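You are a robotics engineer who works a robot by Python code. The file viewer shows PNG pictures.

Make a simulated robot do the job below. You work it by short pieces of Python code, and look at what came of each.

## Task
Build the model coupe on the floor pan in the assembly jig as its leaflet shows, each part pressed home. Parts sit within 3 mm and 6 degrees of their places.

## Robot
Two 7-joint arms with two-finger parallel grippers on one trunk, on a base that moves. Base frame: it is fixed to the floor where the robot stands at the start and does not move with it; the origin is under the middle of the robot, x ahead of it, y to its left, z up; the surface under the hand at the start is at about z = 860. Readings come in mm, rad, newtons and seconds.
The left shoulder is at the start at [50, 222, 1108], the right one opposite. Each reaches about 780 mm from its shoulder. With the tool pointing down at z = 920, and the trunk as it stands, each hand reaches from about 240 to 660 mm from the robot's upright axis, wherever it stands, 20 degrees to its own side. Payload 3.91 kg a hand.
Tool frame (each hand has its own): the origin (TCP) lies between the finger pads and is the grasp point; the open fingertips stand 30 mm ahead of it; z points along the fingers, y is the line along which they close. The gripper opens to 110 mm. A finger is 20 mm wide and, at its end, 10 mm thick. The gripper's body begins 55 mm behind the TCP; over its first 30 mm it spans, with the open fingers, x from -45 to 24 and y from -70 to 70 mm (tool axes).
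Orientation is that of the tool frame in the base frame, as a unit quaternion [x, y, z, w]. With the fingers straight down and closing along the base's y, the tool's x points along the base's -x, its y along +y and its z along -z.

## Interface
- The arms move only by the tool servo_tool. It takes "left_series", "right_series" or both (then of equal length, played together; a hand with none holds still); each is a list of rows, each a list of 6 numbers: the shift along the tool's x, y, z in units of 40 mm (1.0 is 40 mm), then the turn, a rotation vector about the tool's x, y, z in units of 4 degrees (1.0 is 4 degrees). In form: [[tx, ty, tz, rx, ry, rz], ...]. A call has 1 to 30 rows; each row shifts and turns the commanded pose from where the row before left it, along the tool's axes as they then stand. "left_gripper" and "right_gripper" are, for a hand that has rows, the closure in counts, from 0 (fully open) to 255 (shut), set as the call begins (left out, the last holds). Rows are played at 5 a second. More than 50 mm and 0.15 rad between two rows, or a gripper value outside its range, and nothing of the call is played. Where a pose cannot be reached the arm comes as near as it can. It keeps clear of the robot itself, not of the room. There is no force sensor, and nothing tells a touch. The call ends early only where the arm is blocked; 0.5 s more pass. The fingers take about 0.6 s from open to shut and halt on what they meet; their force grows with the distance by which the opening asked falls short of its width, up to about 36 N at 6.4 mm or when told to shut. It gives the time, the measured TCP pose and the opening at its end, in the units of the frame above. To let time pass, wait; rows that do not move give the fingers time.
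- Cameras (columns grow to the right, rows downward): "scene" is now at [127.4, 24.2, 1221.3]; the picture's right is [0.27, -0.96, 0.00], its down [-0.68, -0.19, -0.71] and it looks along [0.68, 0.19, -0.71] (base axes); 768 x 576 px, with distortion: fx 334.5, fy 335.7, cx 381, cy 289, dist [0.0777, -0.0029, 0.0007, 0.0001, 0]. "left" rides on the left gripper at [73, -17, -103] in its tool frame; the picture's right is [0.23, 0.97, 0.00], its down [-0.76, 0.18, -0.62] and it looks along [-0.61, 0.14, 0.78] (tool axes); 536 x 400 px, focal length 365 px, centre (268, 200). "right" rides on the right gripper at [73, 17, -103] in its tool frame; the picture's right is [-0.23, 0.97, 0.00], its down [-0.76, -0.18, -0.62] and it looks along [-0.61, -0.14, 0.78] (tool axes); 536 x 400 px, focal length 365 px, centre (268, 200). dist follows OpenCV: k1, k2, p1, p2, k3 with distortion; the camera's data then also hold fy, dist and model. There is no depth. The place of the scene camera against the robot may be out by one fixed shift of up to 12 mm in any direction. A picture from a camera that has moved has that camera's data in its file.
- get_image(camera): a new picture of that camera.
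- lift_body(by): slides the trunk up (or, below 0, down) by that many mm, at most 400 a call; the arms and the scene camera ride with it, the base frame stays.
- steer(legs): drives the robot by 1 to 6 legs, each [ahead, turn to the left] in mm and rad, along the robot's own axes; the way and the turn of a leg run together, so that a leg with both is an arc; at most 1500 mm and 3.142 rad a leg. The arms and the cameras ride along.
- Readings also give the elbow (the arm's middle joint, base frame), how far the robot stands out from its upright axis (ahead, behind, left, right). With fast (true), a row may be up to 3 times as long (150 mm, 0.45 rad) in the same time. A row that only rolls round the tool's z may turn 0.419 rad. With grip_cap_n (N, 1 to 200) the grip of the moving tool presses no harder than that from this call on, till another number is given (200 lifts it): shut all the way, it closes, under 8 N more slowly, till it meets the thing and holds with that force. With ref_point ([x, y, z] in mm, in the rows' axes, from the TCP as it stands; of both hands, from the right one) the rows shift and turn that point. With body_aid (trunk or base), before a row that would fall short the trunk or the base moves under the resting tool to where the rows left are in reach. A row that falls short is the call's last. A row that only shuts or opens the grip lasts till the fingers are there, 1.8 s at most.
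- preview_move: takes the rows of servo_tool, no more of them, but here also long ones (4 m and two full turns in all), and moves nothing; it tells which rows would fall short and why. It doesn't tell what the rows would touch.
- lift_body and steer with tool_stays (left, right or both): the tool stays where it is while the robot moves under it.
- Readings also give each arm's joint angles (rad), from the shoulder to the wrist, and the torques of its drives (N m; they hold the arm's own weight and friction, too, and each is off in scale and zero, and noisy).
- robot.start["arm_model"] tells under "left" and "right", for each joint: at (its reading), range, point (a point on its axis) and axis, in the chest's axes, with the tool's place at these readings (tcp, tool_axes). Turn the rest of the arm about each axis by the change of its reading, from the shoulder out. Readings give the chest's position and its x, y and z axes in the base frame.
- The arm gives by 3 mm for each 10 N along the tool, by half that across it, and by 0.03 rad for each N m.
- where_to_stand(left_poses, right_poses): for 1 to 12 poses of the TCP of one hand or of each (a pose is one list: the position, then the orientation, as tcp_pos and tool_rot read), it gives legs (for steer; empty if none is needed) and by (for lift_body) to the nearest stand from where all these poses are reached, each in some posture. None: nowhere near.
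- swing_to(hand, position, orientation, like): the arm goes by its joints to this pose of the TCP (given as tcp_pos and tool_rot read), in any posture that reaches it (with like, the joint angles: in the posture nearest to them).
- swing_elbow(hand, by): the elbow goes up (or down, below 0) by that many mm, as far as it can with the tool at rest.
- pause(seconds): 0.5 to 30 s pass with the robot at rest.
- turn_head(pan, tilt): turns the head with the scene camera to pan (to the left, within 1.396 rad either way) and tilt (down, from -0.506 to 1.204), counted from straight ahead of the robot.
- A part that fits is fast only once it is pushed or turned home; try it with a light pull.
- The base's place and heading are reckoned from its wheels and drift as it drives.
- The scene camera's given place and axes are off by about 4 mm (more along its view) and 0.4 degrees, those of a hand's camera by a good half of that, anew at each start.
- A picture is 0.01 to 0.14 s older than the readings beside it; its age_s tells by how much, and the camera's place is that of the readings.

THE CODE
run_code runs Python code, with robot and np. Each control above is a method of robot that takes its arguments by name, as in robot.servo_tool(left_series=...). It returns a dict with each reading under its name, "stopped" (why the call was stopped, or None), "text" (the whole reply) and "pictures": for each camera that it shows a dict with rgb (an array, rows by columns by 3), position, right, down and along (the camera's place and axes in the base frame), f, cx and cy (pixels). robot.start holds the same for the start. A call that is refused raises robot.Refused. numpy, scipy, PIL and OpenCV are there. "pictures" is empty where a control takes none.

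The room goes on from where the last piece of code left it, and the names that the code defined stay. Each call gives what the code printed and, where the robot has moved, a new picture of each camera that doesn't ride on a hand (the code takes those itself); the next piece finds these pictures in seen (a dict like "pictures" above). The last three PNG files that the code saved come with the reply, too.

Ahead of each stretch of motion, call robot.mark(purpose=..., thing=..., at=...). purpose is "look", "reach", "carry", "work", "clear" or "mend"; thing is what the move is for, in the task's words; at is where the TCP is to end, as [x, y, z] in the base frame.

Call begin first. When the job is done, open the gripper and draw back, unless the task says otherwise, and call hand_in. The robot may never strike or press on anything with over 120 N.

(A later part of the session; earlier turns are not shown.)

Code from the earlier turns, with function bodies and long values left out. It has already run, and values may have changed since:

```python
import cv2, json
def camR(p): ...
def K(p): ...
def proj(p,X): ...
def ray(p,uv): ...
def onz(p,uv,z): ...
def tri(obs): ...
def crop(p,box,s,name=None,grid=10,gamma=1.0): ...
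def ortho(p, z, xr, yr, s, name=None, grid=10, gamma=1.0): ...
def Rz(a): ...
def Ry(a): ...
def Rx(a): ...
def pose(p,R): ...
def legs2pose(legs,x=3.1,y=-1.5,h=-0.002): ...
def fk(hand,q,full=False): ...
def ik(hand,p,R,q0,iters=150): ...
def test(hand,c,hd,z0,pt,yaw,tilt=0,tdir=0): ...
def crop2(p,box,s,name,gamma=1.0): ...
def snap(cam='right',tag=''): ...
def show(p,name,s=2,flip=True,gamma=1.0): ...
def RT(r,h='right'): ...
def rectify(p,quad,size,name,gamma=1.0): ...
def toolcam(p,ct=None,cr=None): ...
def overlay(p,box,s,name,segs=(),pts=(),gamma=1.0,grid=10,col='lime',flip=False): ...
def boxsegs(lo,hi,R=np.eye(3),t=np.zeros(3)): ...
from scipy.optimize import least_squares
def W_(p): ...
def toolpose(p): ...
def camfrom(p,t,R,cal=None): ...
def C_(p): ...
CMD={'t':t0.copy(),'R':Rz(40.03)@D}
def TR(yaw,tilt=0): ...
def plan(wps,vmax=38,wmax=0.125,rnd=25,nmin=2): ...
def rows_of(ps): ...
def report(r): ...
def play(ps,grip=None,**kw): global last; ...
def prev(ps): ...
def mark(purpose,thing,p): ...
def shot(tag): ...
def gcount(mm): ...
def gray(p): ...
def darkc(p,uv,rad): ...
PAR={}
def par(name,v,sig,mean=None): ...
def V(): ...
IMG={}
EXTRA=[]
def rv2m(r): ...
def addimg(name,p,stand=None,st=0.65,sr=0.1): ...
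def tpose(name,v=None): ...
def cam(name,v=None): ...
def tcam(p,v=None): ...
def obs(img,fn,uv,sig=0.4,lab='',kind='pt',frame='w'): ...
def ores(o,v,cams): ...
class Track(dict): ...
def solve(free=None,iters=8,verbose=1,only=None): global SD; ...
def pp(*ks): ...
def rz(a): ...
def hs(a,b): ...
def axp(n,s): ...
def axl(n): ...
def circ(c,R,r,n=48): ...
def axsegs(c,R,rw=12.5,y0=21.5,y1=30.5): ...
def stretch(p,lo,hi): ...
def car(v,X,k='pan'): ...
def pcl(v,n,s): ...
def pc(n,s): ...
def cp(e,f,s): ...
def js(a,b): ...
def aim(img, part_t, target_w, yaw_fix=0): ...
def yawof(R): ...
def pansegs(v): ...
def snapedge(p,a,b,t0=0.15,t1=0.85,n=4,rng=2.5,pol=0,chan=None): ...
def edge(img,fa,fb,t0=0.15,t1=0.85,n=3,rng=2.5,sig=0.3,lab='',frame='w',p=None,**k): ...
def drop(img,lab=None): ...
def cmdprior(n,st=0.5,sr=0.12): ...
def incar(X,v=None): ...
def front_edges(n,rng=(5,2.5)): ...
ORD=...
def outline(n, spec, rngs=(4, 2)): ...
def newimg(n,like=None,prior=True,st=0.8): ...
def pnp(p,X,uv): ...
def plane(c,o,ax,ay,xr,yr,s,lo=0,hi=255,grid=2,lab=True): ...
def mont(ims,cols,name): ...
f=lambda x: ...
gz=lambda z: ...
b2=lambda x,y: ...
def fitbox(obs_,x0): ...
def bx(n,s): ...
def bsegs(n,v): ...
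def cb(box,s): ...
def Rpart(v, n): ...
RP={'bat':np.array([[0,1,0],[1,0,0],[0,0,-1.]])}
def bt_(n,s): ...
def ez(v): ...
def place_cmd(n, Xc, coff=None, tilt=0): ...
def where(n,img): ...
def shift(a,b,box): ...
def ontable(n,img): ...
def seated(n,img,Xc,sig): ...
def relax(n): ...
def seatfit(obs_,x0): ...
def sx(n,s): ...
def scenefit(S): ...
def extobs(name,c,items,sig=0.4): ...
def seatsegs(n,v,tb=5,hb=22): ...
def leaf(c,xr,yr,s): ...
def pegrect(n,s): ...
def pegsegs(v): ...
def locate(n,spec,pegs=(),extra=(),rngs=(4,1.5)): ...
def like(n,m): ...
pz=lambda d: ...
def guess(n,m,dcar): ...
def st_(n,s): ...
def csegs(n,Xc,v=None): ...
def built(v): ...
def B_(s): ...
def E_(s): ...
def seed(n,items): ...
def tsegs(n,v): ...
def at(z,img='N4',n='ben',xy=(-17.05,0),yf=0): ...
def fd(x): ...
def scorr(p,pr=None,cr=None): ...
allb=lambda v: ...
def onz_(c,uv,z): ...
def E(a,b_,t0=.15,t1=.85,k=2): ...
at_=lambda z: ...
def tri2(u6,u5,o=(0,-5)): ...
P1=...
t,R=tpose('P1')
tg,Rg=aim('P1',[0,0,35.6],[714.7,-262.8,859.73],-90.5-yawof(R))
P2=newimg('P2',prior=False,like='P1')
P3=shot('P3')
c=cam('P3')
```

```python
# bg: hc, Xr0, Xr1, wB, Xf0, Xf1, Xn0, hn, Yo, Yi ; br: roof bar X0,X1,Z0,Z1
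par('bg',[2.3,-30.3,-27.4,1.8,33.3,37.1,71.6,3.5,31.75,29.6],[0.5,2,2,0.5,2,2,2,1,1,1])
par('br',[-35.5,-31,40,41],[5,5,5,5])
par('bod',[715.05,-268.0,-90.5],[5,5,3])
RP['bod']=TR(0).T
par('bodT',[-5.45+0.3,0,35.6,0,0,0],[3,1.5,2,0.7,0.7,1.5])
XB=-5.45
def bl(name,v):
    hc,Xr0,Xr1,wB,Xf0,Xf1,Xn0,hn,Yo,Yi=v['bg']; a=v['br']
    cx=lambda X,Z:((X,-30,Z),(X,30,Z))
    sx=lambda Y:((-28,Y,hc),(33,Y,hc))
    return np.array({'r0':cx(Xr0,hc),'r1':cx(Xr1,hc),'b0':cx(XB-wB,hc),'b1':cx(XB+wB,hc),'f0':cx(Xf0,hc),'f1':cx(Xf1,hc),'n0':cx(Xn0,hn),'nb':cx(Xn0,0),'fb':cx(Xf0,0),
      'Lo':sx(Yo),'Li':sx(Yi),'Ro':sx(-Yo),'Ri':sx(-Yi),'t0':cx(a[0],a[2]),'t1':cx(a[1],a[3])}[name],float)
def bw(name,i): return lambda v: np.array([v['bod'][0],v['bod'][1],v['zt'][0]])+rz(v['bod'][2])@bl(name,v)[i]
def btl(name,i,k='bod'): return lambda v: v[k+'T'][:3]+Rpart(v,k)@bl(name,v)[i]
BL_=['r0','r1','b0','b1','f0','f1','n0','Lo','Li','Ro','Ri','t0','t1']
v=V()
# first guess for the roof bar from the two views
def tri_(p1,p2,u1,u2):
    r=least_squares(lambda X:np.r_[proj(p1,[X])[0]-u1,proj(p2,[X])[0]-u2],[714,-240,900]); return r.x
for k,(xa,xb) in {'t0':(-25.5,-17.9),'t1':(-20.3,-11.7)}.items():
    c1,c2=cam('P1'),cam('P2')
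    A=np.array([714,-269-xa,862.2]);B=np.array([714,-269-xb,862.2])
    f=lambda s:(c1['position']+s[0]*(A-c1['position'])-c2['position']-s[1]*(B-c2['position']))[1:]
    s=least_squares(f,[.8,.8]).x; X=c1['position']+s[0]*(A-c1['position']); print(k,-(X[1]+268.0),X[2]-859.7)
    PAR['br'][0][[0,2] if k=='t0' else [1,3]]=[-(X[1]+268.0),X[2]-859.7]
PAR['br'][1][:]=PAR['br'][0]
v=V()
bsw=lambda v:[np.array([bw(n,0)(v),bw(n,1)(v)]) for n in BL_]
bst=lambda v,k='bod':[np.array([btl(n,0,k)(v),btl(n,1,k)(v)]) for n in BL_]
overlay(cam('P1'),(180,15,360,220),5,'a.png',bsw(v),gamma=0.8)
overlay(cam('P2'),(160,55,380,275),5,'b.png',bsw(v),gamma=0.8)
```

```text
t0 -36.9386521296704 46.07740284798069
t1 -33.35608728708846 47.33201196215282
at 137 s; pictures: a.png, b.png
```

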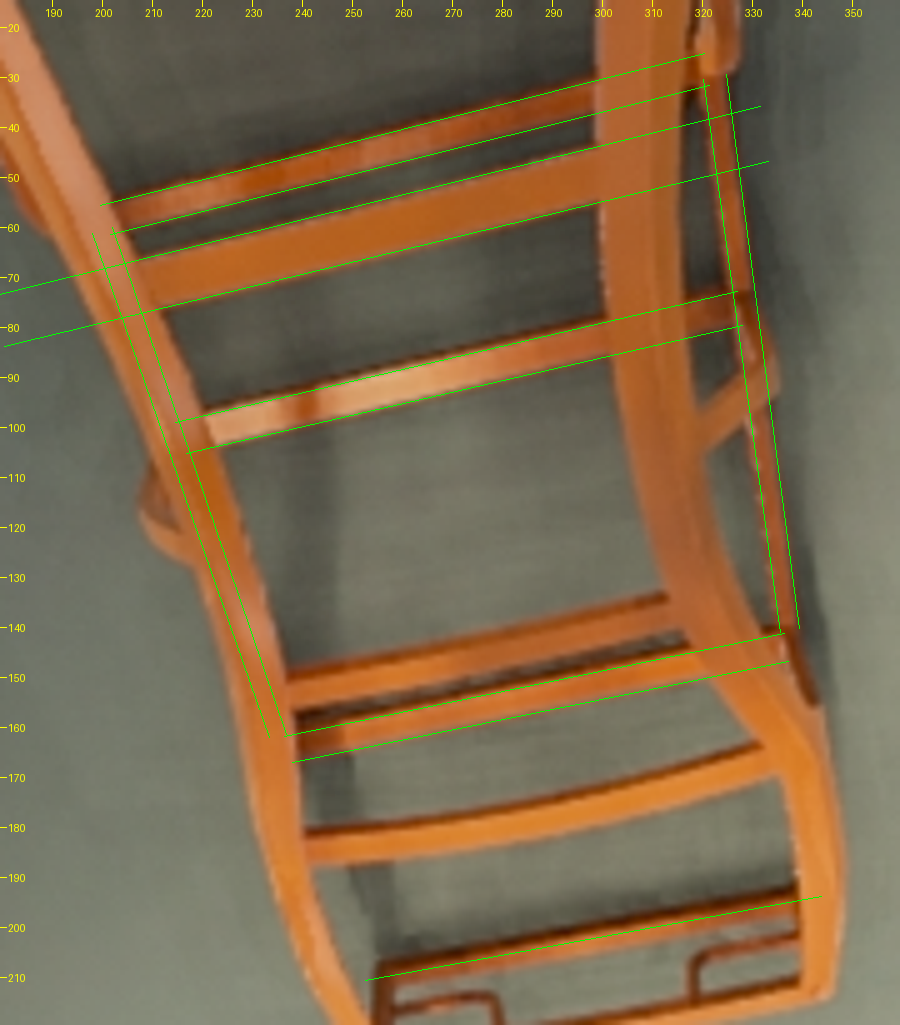

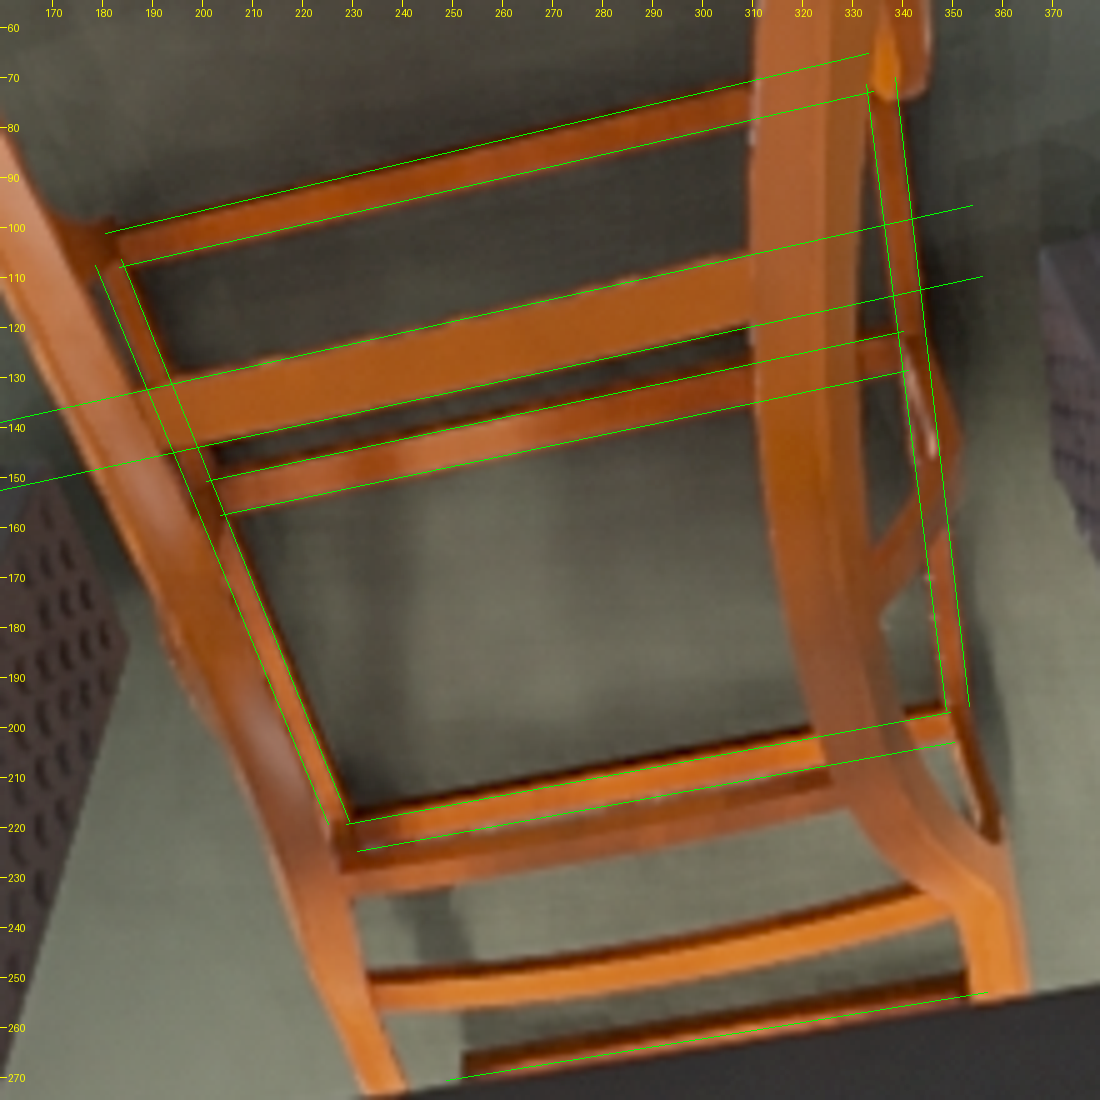

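```python
POL={'r0':1,'r1':-1,'b0':1,'b1':-1,'f0':1,'f1':-1,'n0':1,'Lo':1,'Li':-1,'Ri':1,'Ro':-1,'t0':1,'t1':-1}
SP1=[('r0',.06,.78,4),('r1',.06,.78,4),('b0',.1,.74,4),('b1',.1,.74,4),('f0',.12,.74,4),('f1',.12,.78,4),('n0',.1,.9,3),('Lo',.08,.3,2),('Lo',.7,.95,2),('Li',.08,.3,2),('Li',.72,.95,2),('t0',.25,.76,3),('t1',.25,.76,3)]
SP2=[('r0',.05,.8,4),('r1',.05,.8,4),('b0',.05,.76,4),('b1',.05,.76,4),('b1',.93,.98,1),('f0',.05,.75,4),('f1',.91,.98,1),('n0',.1,.9,3),('Lo',.08,.25,2),('Lo',.75,.95,2),('Li',.1,.3,2),('Li',.8,.95,2),('Ri',.03,.17,2),('Ri',.55,.95,3),('Ro',.06,.17,1),('t0',.24,.76,3),('t1',.24,.76,3)]
def bedges(img,spec,rng,frame='w',p=None,k='bod',pre='w'):
    drop(img,pre)
    for n,t0,t1,m in spec:
        fa,fb=(bw(n,0),bw(n,1)) if frame=='w' else (btl(n,0,k),btl(n,1,k))
        edge(img,fa,fb,t0,t1,m,rng,lab=pre+n,frame=frame,p=p,pol=POL[n],chan=[1,0,0])
cP1=tpose('P1')[0]-IMG['P1']['p']['cmd'][0]
def relP(v):
    t1,R1=tpose('P1',v); t2,R2_=tpose('P2',v); c1,Q1=IMG['P1']['p']['cmd']; c2,Q2=IMG['P2']['p']['cmd']
    return np.r_[((t2-c2)-(t1-c1))/0.25,(cv2.Rodrigues(R2_@Q2.T)[0].ravel()-cv2.Rodrigues(R1@Q1.T)[0].ravel())/np.radians(0.1)]
EXTRA[:]=[e for e in EXTRA if getattr(e,'img',None) not in('P1',)]
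EXTRA.append(relP)
def zP(v): return (tpose('P2',v)[0][2]-IMG['P2']['p']['cmd'][0][2]+0.4)/0.5
EXTRA.append(zP)
def onT(v):
    t,R=tpose('P2',v); Rb=R@Rpart(v,'bod')
    return np.r_[((t+R@v['bodT'][:3])[2]-v['zt'][0])/0.15,Rb[2,:2]/np.radians(0.25)]
EXTRA.append(onT)
for rng in (2,1.2):
    bedges('P1',SP1,rng); bedges('P2',SP2,rng)
    solve(free=['bod','bg','br','i_P1','i_P2'],only=['P1','P2'],iters=5,verbose=0)
v=V(); t,R=tpose('P2')
PAR['bodT'][0][:3]=R.T@(np.r_[v['bod'][:2],v['zt']]-t)+[0.3,-0.3,0]
PAR['bodT'][1][:3]=PAR['bodT'][0][:3]
for rng in (2,1.2):
    bedges('P2',SP2,rng,'t',P3,pre='t')
    solve(free=['bod','bg','br','i_P1','i_P2','bodT'],only=['P1','P2'],iters=5,verbose=(rng<2))
np.set_printoptions(suppress=True)
pp('bod','bg','br','bodT','i_P1','i_P2')
v=V(); print(tpose('P2')[0]-CMD['t'])
overlay(tcam(P3),(160,55,380,275),6,'b.png',bst(v),gamma=0.8)
```

```text
rms 1.48 311
bod [ 714.78 -267.9   -90.45] +- [0.57 0.62 0.09]
bg [  2.28 -30.1  -27.29   1.81  32.98  37.08  71.44   2.82  31.82  29.52] +- [0.44 0.1  0.09 0.03 0.15 0.17 0.57 0.6  0.13 0.12]
br [-35.83 -32.37  43.11  45.06] +- [0.28 0.28 0.71 0.67]
bodT [-5.09 -0.02 35.8   0.21 -0.15 -0.36] +- [0.29 0.07 0.35 0.17 0.09 0.08]
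i_P1 [-0.56  0.39  0.61 -0.02 -0.05 -0.07] +- [0.56 0.57 0.41 0.08 0.07 0.08]
i_P2 [ 0.56 -0.39  0.24 -0.04  0.04  0.07] +- [0.56 0.57 0.34 0.08 0.08 0.08]
[ 0.95502611 -1.80624599 -0.50372269]
at 137 s; pictures: b.png
```

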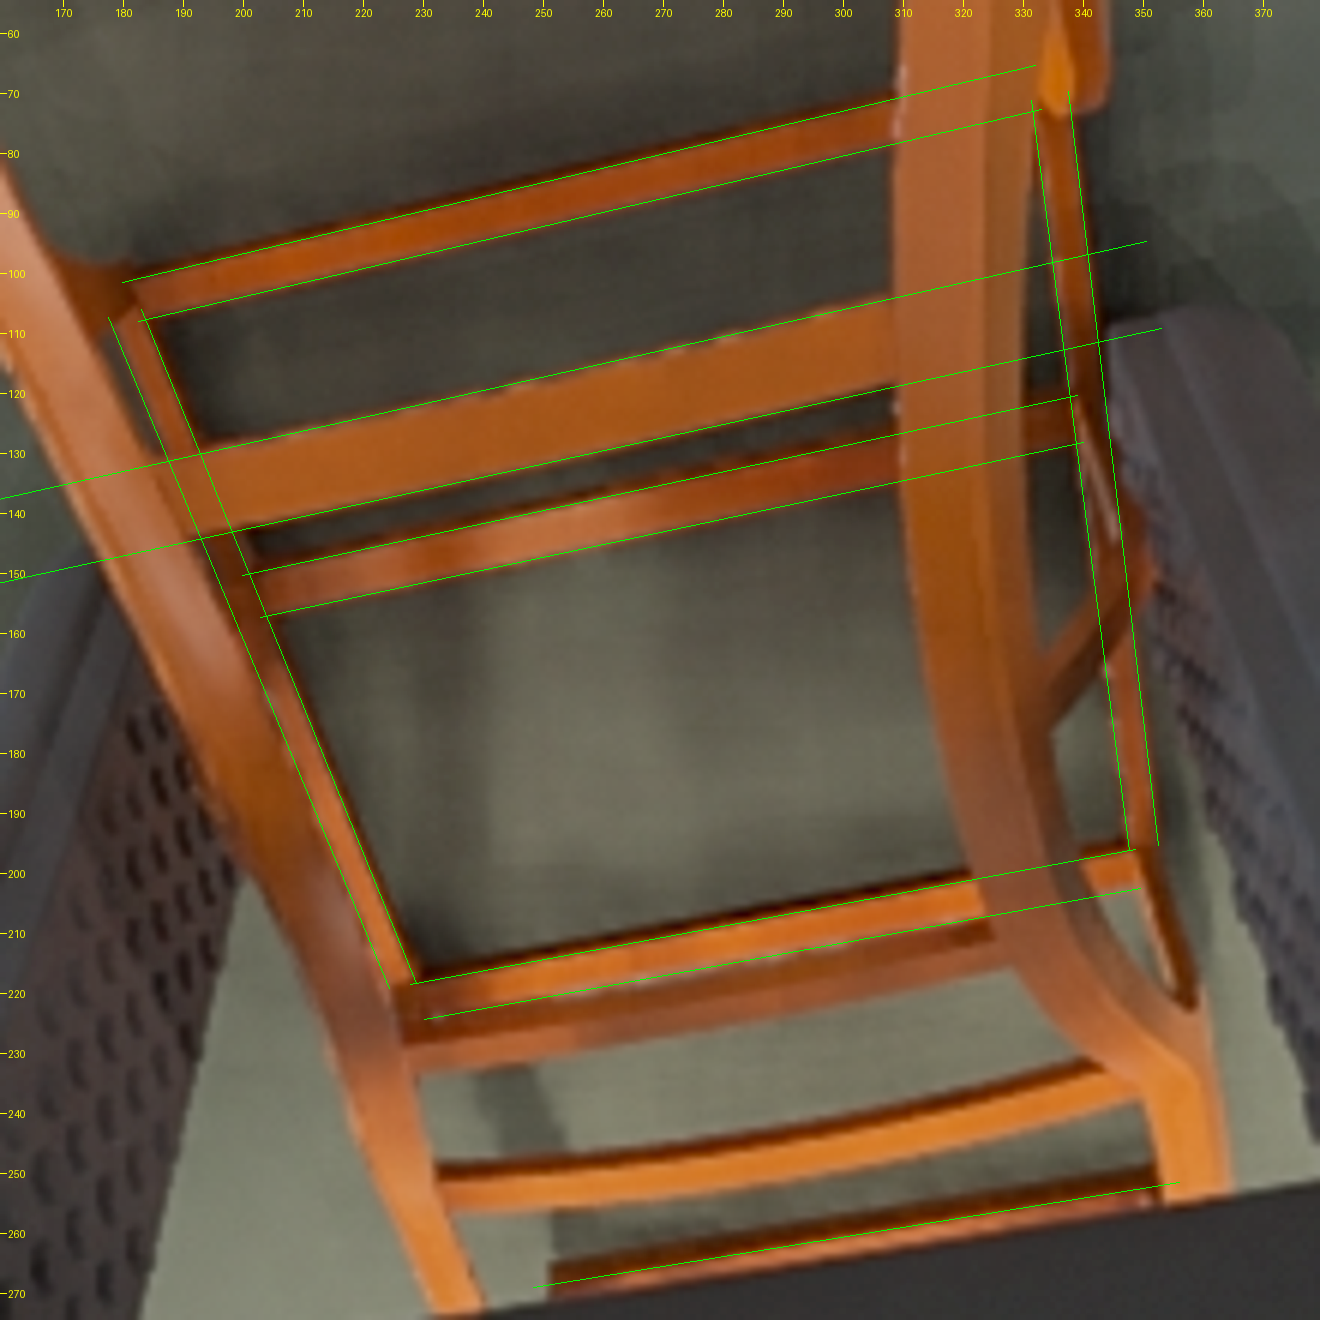

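```python
v=V()
t4,R4=tpose('D4')
yf=v['pan'][3]-np.degrees(np.arctan2(*(R4@Rpart(v,'bod'))[[1,0],0])); print(yf)
c0,Rc0=aim('D4',v['bodT'][:3],car(v,[0,0,33]),yf)
print(c0,yawof(Rc0))
ps=plan([(CMD['t']+[0,0,16],CMD['R']),(CMD['t']+[-28,25,58],CMD['R']),(c0+[25,-32,14],Rc0),(c0,Rc0)],vmax=32,rnd=16)
for p_,R_ in ps: print(p_.round(0),end=' ')
rr=prev(ps)
if 'every row is in reach' in rr['text']:
    mark('carry','body',c0-[0,0,33])
    play(ps)
    P4=newimg('P4',prior=False,like='D4'); relax('P4'); PAR['i_P4'][2][:2]=3
    PAR['i_P4'][0][5]=np.radians(yawof(R4)+yf-yawof(IMG['P4']['R']))
    v=V()
    allc=lambda v: allb(v)+csegs('das',[26.6,0,0])
    show(P4,'a.png')
    overlay(cam('P4'),(150,10,400,270),5,'b.png',pansegs(v)+pegsegs(v)+allc(v),gamma=0.75)
```

```text
0.06170626227998355
[523.82830294 -23.02661065 950.5588696 ] -89.99687228788949
[ 713. -261.  906.] [ 704. -253.  926.] [ 689. -239.  948.] [ 671. -216.  955.] [ 653. -192.  957.] [ 634. -168.  958.] [ 616. -144.  959.] [ 598. -120.  961.] [580. -96. 962.] [561. -72. 964.] [543. -48. 961.] [529. -30. 954.] [524. -23. 951.] 13 rows: every row is in reach
cmd [523.83 -23.03 950.56] meas-cmd [ 1.83 -1.23  1.44] rot err deg [ 0.13 -0.19 -0.8 ] gap 61.8 stopped None clock 139.7
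  q [1.559, 0.012, -1.459, 1.588, -1.583, 1.681, -0.108] tau [8.54, -0.17, 8.61, 1.38, -0.22, -0.16, -0.18] elbow [ 472. -302. 1111.] chest z 1111.1
at 140 s; pictures: scene, a.png, b.png
```

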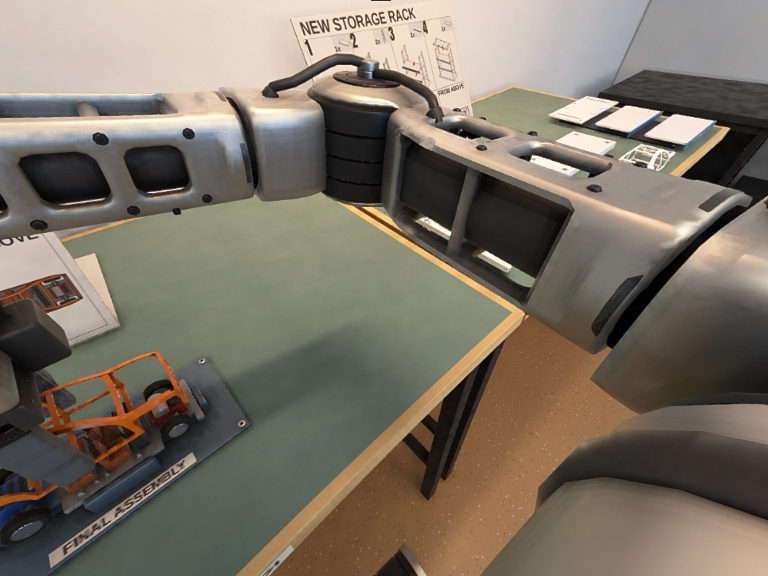

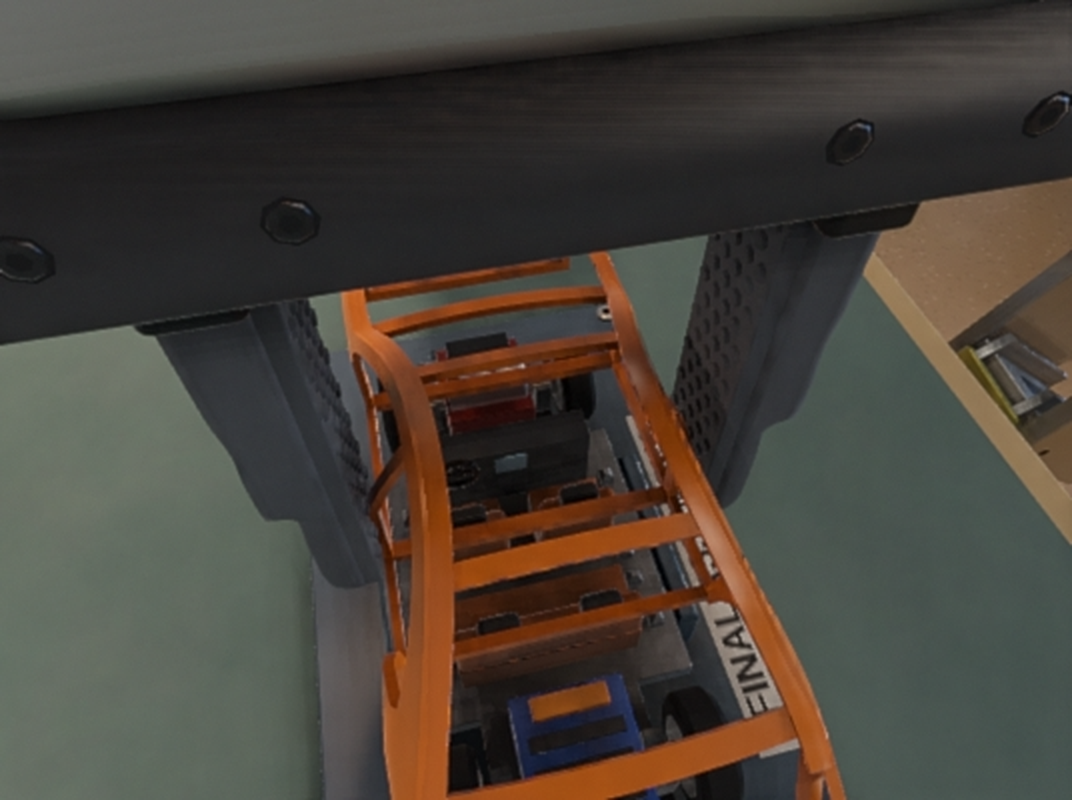

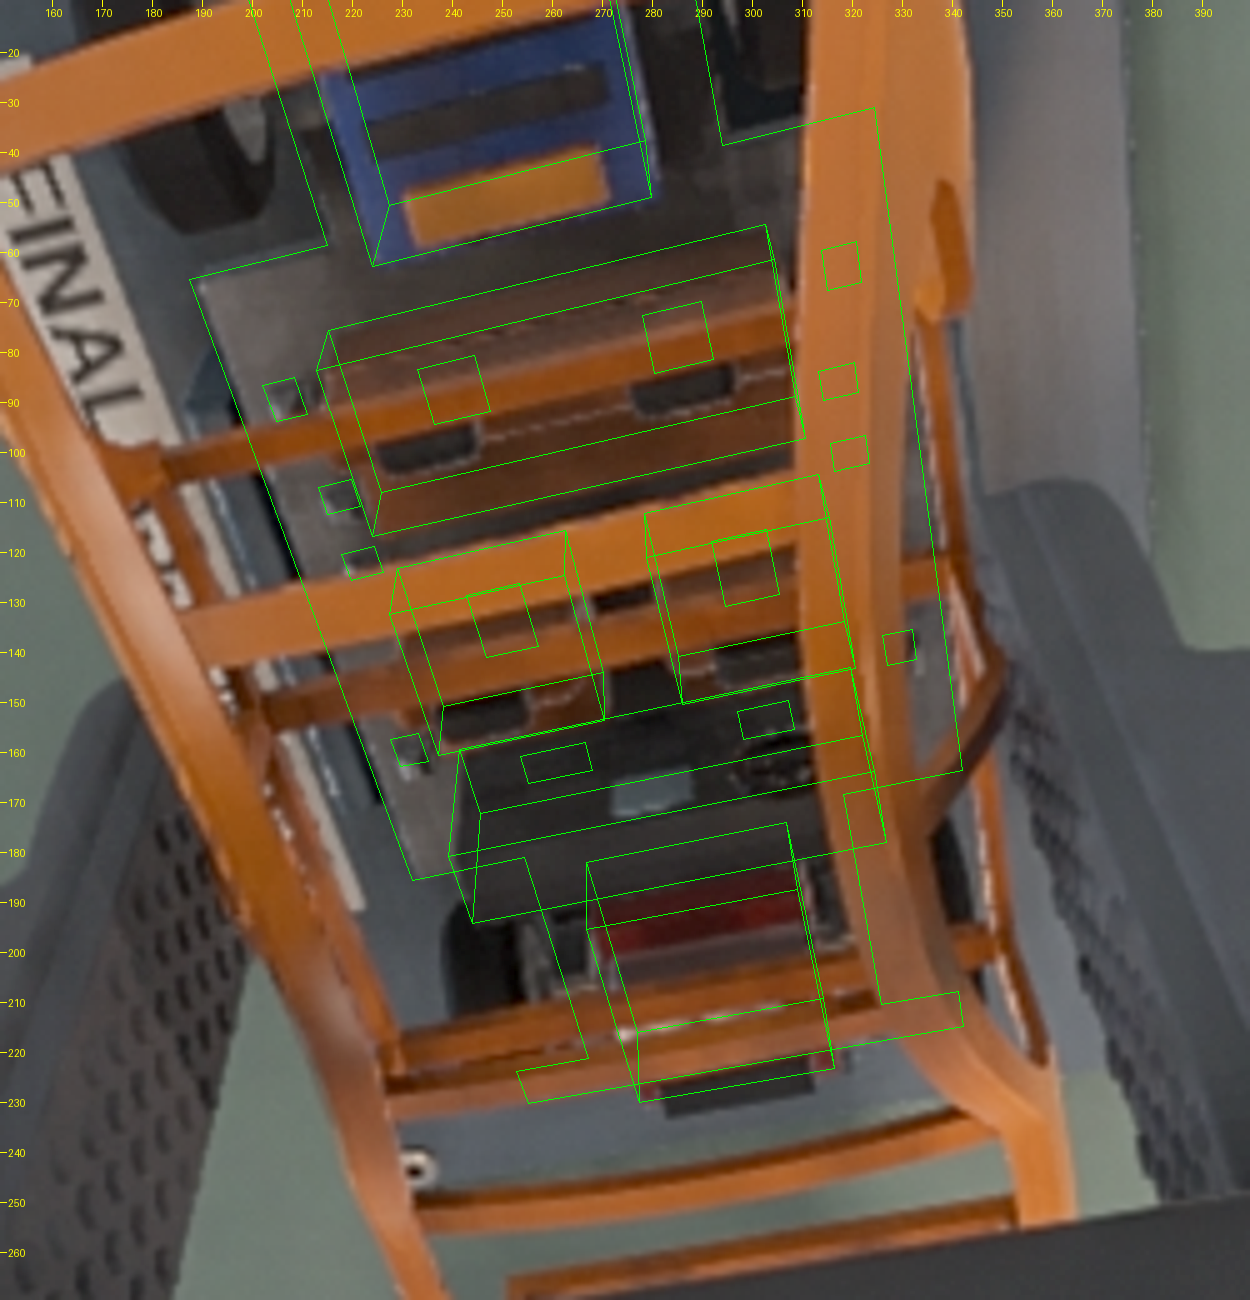

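```python
bt1=(-35.05,11.9,16.93);bt2=(-35.05,-11.9,16.93)
PX=[E(bt1,bt2,.05,.95,3),E((-67.05,11.9,16.93),bt1,.55,.95,2),E(bt2,(-67.05,-11.9,16.93),.05,.4,2),E((-8.68,21,9.9),(-8.68,-21,9.9),.05,.95,4),E((31.0,21.8,20.4),(31.0,-21.8,20.4),.22,.65,3),E((31.0,-21.8,20.4),(22.2,-21.8,20.4),.1,.9,1)]
PE=[(10,0.02,0.2,2),(10,0.31,0.45,2),(10,0.73,0.98,3),(9,0.3,0.9,2),(11,0.05,0.28,1)]
locate('P4',PE,extra=PX,rngs=(2.2,1.2))
where('bod','P4')
SP4=[('r0',.05,.17,1),('r1',.05,.2,1),('b0',.03,.2,1),('b1',.03,.2,2),('f0',.05,.3,2),('f1',.91,.98,1),('n0',.1,.9,3),('Lo',.08,.25,2),('Lo',.75,.95,2),('Li',.1,.3,2),('Ri',.55,.95,3),('t0',.24,.76,3),('t1',.24,.76,3)]
print('shifts',[tuple(shift(P3,P4,b_)) for b_ in [(195,122,240,146),(340,215,368,250),(228,240,270,272),(150,0,200,45),(310,40,347,76)]])
RP['bo2']=RP['bod']; par('bo2T',PAR['bodT'][0],[1,1,1,1,1,1])
for rng in (2,1.2):
    bedges('P4',SP4,rng,'t',P4,k='bo2',pre='t')
    solve(free=['bo2T'],only=['P4'],iters=4,verbose=(rng<2))
pp('bodT','bo2T')
where('bo2','P4')
v=V()
overlay(cam('P4'),(170,10,350,130),7,'a.png',pansegs(v)+pegsegs(v)+allc(v),gamma=0.65)
overlay(cam('P4'),(190,120,370,240),7,'b.png',pansegs(v)+pegsegs(v)+allc(v),gamma=0.65)
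overlay(tcam(P4),(160,55,380,275),6,'c.png',bst(v,'bo2'),gamma=0.8)
```

```text
rms 1.94 205
  res P4 e9 [ 0.8 -1.5]
  res P4 e11 [-0.9]
  res P4 ex [-0.6 -0.9]
  res P4 ex [-0.9 -0.8 -0.8 -0.6]
P4 bod in car [ 0.75 -0.94 31.05] rot [-0.05 -0.03 -0.1 ] act-cmd [ 1.61 -2.45 -2.62]
shifts [(np.float64(10.26), np.float64(-2.01)), (np.float64(0.28), np.float64(0.49)), (np.float64(0.31), np.float64(0.21)), (np.float64(14.22), np.float64(-4.68)), (np.float64(0.03), np.float64(0.25))]
rms 2.03 231
  res P4 e9 [ 0.8 -1.5]
  res P4 e11 [-0.9]
  res P4 ex [-0.6 -0.9]
  res P4 ex [-0.9 -0.8 -0.8 -0.6]
  res P4 tr0 [-1.3]
  res P4 tb0 [-1.4]
  res P4 tb1 [0.8 0.1]
  res P4 tLo [-0.5 -0.9]
  res P4 tLi [0.8 0.8]
  res P4 tRi [-2.8  1.  -0.8]
bodT [-5.09 -0.02 35.8   0.21 -0.15 -0.36] +- [0. 0. 0. 0. 0. 0.]
bo2T [-5.34  0.33 36.17  0.21 -0.26 -0.39] +- [0.19 0.05 0.26 0.27 0.08 0.15]
P4 bo2 in car [ 1.   -0.59 30.68] rot [-0.05 -0.14 -0.07] act-cmd [ 1.61 -2.45 -2.62]
at 140 s; pictures: a.png, b.png, c.png
```

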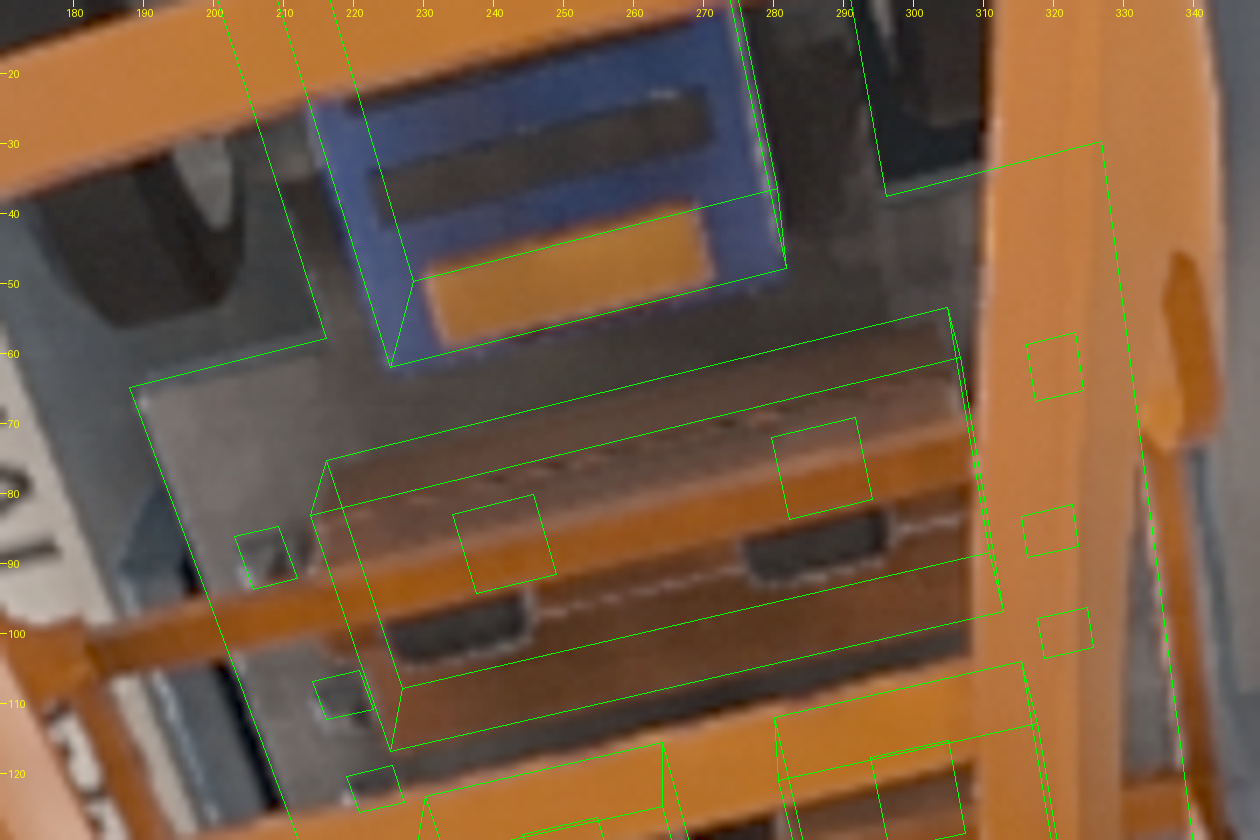

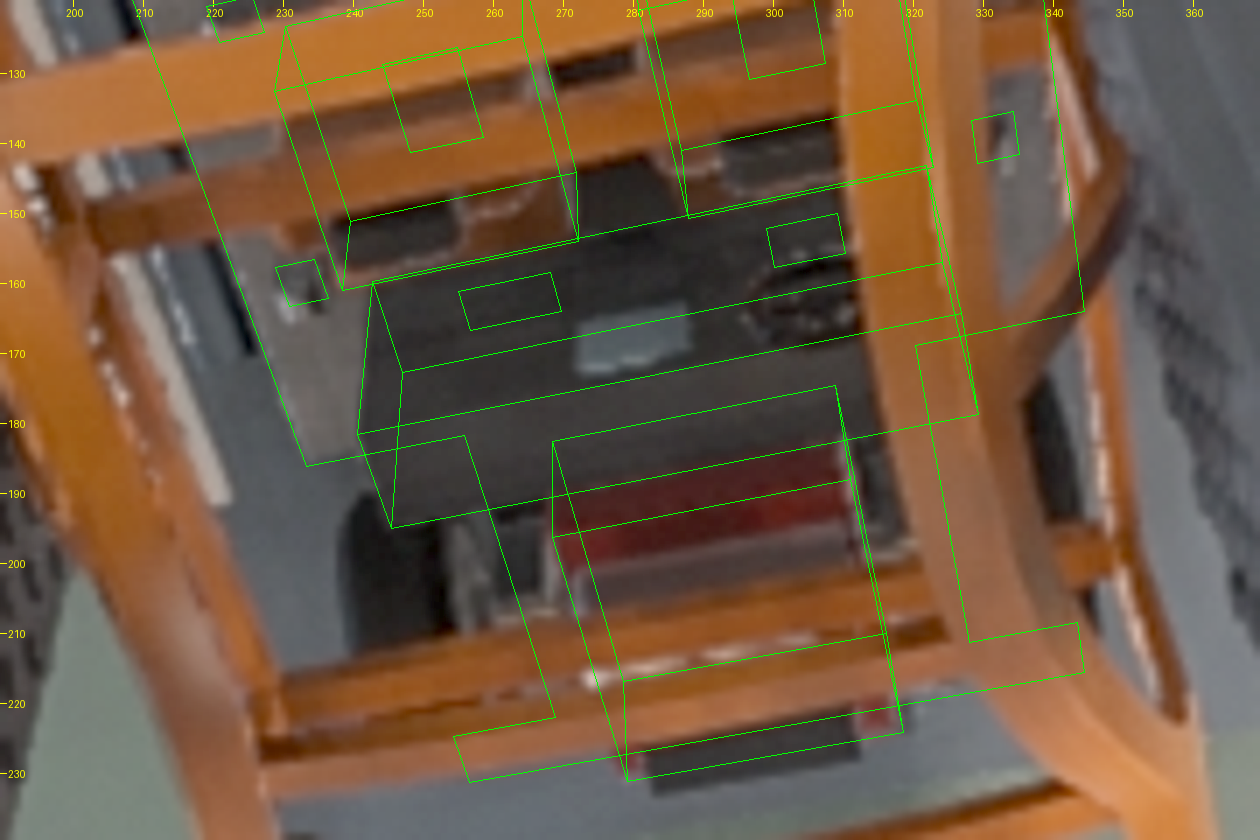

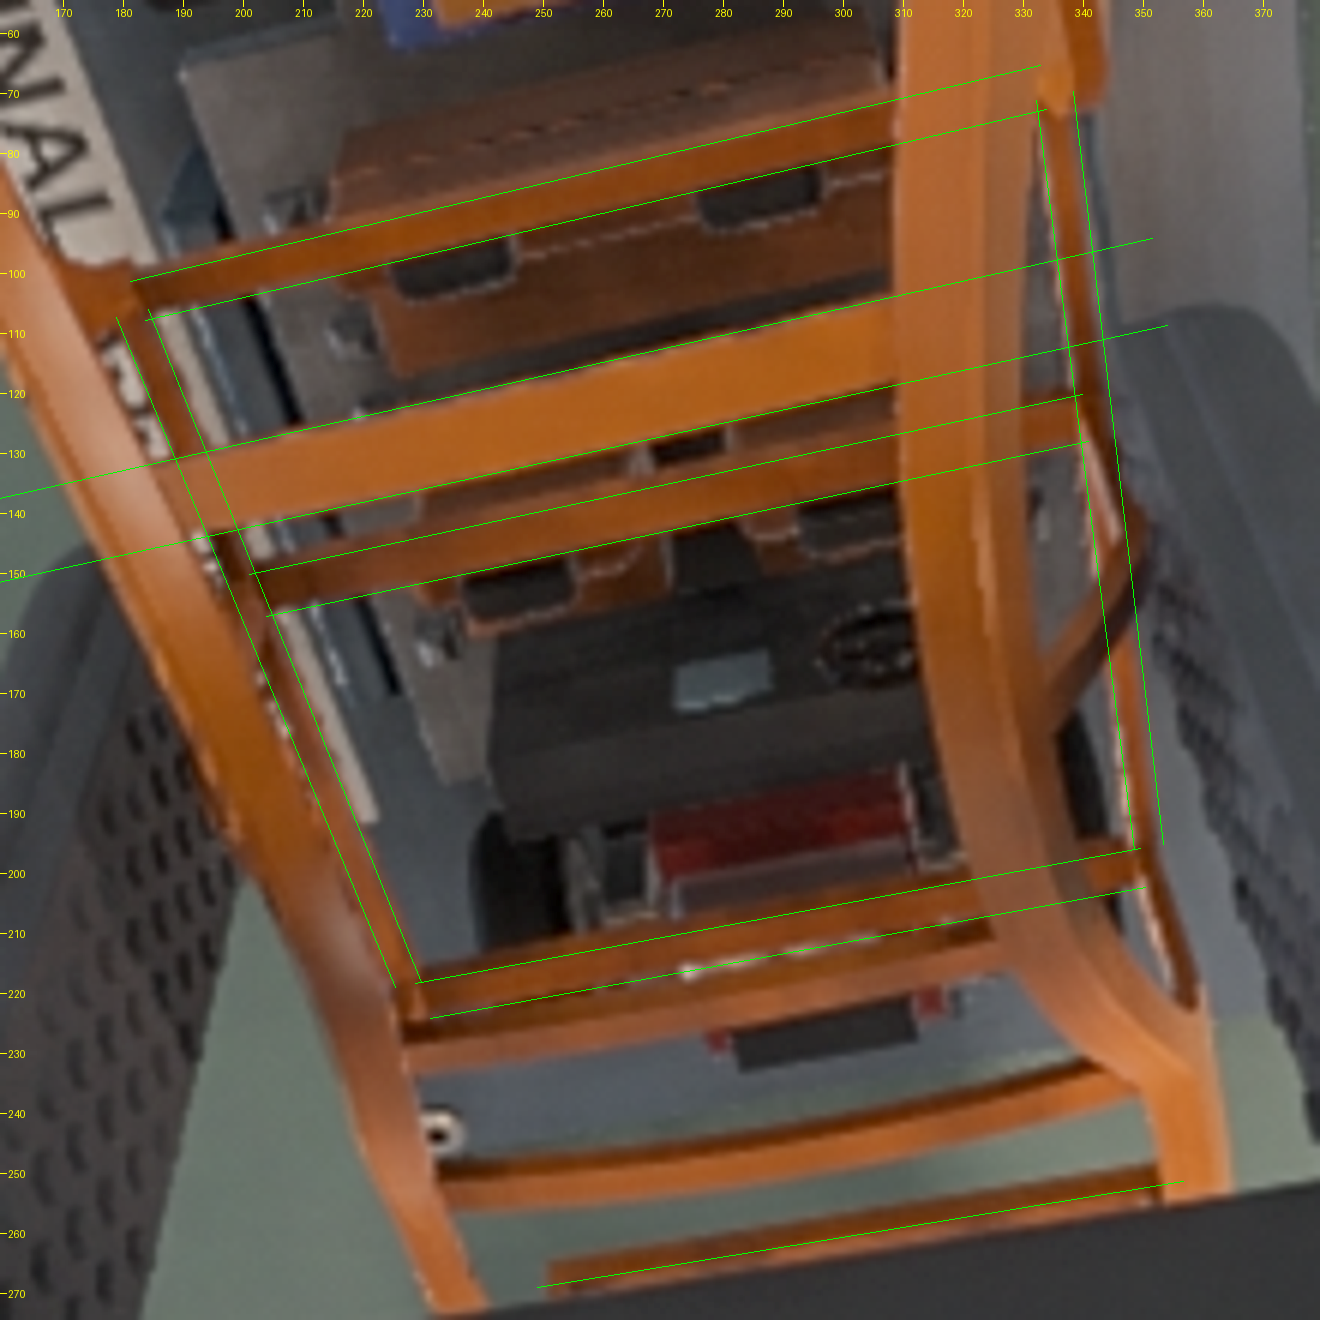

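```python
def loc2(n,pe,ex,rngs=(2,1.2),verbose=2):
    for r_ in rngs:
        drop(n,'e')
        for i,t0,t1,k in pe: edge(n,pc(*ORD[i]),pc(*ORD[i+1]),t0,t1,k,r_,lab='e%d'%i,pol=-1,chan=[1,0,0])
        for j,(A,B,t0,t1,k,ch,pol) in enumerate(ex): edge(n,lambda v,a=np.array(A,float):car(v,a),lambda v,a=np.array(B,float):car(v,a),t0,t1,k,r_,lab='ex%d'%j,chan=ch,pol=pol)
        solve(free=['i_'+n],only=[n],iters=4,verbose=(verbose if r_==rngs[-1] else 0))
drop('P4')
PAR['i_P4'][0][:3]=CMD['t']+[2.0,-2.0,-0.65]-IMG['P4']['t']; PAR['i_P4'][1][:]=PAR['i_P4'][0]; PAR['i_P4'][2][2]=0.35
BLU=[-1,0,1.3]; ORG=[1.3,0,-1]; RED=[1,-.5,-.5]
xb=-35.1
PX=[((xb,-11.9,16.93),(xb,11.9,16.93),.03,.97,3,BLU,-1),((-67,11.9,16.93),(xb,11.9,16.93),.55,.95,2,[0,0,1],1),((-67,-11.9,16.93),(xb,-11.9,16.93),.6,.95,2,[0,0,1],-1),
    ((-8.68,-21,9.9),(-8.68,21,9.9),.05,.9,4,ORG,-1),((-25.42,-21,0),(-25.42,21,0),.05,.9,3,ORG,1),
    ((16.55,-21.9,9.9),(16.55,-4.1,9.9),.1,.9,2,ORG,-1),((16.55,4.1,9.9),(16.55,21.9,9.9),.08,.3,1,ORG,-1),
    ((31.0,-21.8,20.4),(31.0,21.8,20.4),.33,.75,3,RED,1),((22.2,-21.8,0),(22.2,-21.8,20.4),.3,.9,2,[1,1,1],1)]
loc2('P4',[(10,0.02,0.2,2),(10,0.31,0.45,2),(10,0.73,0.98,3),(11,0.05,0.28,1)],PX)
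where('bod','P4')
v=V()
overlay(cam('P4'),(170,10,350,130),7,'a.png',pansegs(v)+pegsegs(v)+allc(v),gamma=0.65)
overlay(cam('P4'),(190,120,370,240),7,'b.png',pansegs(v)+pegsegs(v)+allc(v),gamma=0.65)
```

```text
rms 1.85 210
  res P4 e10 [-0.1  0. ]
  res P4 e10 [0.3 0.2]
  res P4 e10 [ 0.2 -0.  -0.1]
  res P4 e11 [-0.5]
  res P4 ex0 [0.4 0.6 0.2]
  res P4 ex1 [-1.2 -1. ]
  res P4 ex2 [0.9 0.9]
  res P4 ex3 [-0.1 -0.  -0.1 -0.2]
  res P4 ex4 [ 0.  -0.2 -0.1]
  res P4 ex5 [-0.  -0.3]
  res P4 ex6 [-0.2]
  res P4 ex7 [ 0.1  0.1 -0.1]
  res P4 ex8 [-0.1 -0.1]
P4 bod in car [-0.55 -0.5  32.9 ] rot [-0.01 -0.2   0.24] act-cmd [ 2.01 -1.04 -0.79]
at 140 s; pictures: a.png, b.png
```

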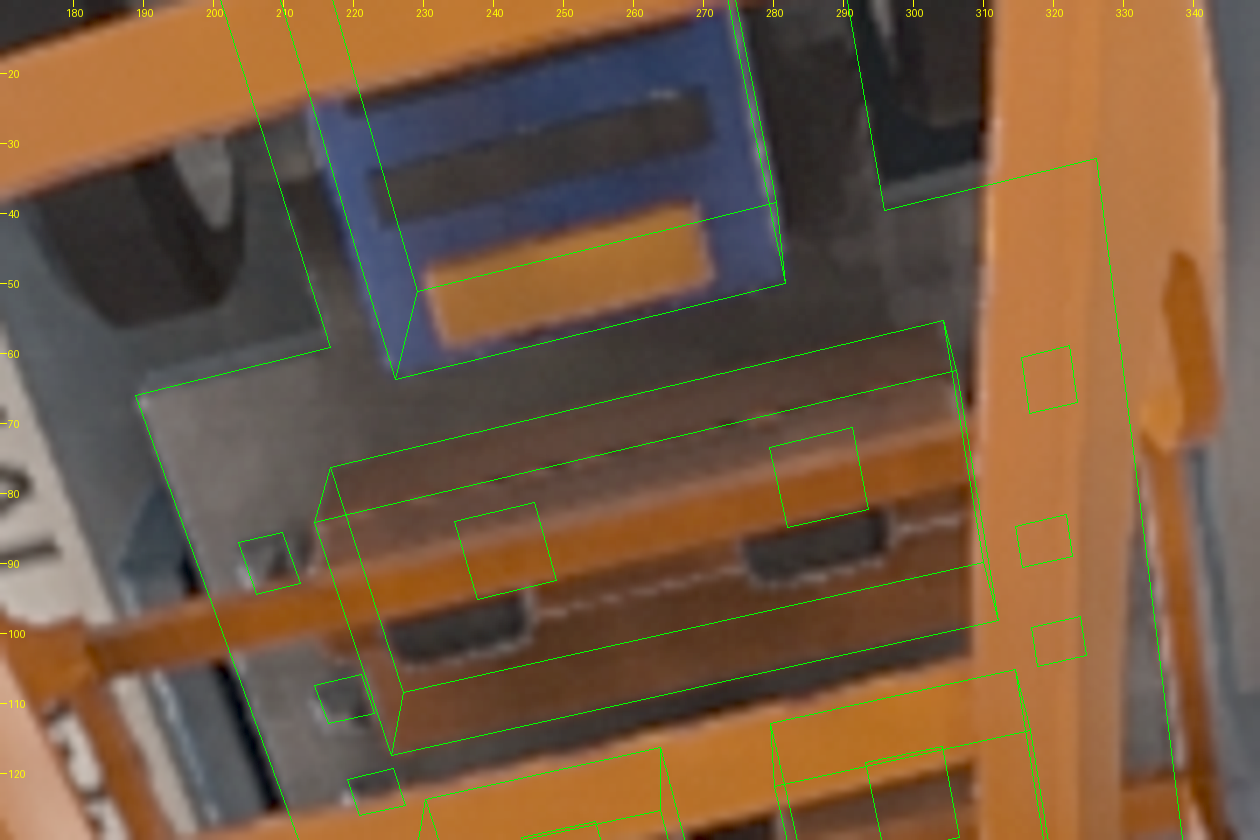

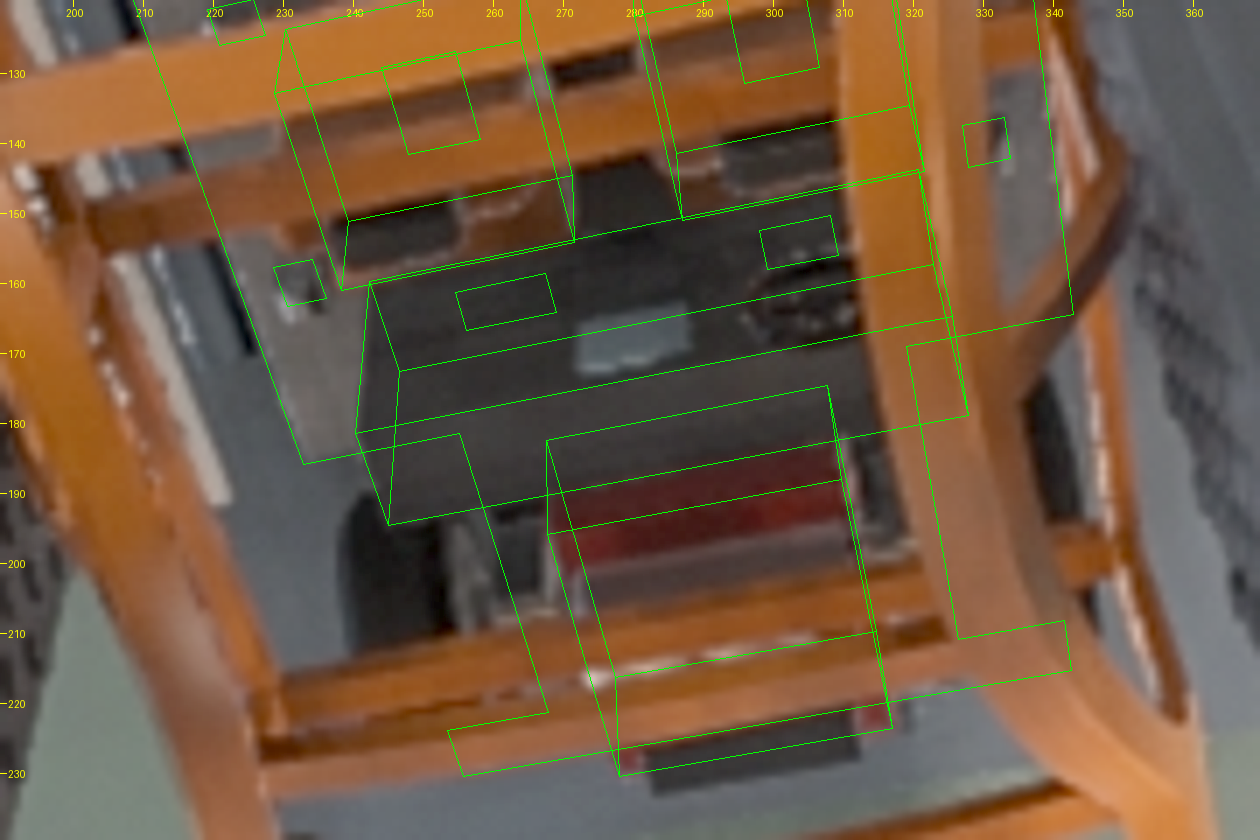

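```python
X_,a_=where('bod','P4')
atb=lambda z,img='P4',yf=-a_[2]*0.8,xy=(0,-0.1): at(z,img,'bod',xy,yf)
ps=[atb(z) for z in (31,27,21,15,10,8)]
mark('carry','body',atb(0)[0])
play(ps)
P5=newimg('P5',prior=False,like='P4'); relax('P5')
PAR['i_P5'][0][3:]=cv2.Rodrigues(CMD['R']@IMG['P4']['p']['cmd'][1].T@tpose('P4')[1]@IMG['P5']['R'].T)[0].ravel()
PAR['i_P5'][1][:]=PAR['i_P5'][0]; PAR['i_P5'][2][2]=0.35
v=V()
where('bod','P5')
overlay(cam('P5'),(160,30,360,160),6.5,'a.png',pansegs(v)+pegsegs(v)+allc(v),gamma=0.65)
overlay(cam('P5'),(185,140,375,270),6.5,'b.png',pansegs(v)+pegsegs(v)+allc(v),gamma=0.65)
print('shifts',[tuple(shift(P4,P5,b_).round(2)) for b_ in [(340,215,368,250),(228,240,270,272),(310,40,347,76)]])
```

```text
P4 bod in car [-0.55 -0.5  32.9 ] rot [-0.01 -0.2   0.24] act-cmd [ 2.01 -1.04 -0.79]
cmd [524.24 -23.58 925.66] meas-cmd [ 0.47 -2.77  1.04] rot err deg [ 0.1  -0.35 -0.6 ] gap 61.8 stopped None clock 141.2
  q [1.518, 0.019, -1.497, 1.592, -1.623, 1.642, -0.112] tau [8.58, -0.05, 8.45, 2.01, -0.25, -0.19, -0.21] elbow [ 469. -308. 1098.] chest z 1111.1
P5 bod in car [ 0.  -0.1  8. ] rot [-0.01 -0.2   0.05] act-cmd [ 2.01 -1.04 -0.79]
shifts [(np.float64(-0.16), np.float64(-0.55)), (np.float64(-0.78), np.float64(-0.63)), (np.float64(0.43), np.float64(0.89))]
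at 141 s; pictures: scene, a.png, b.png
```

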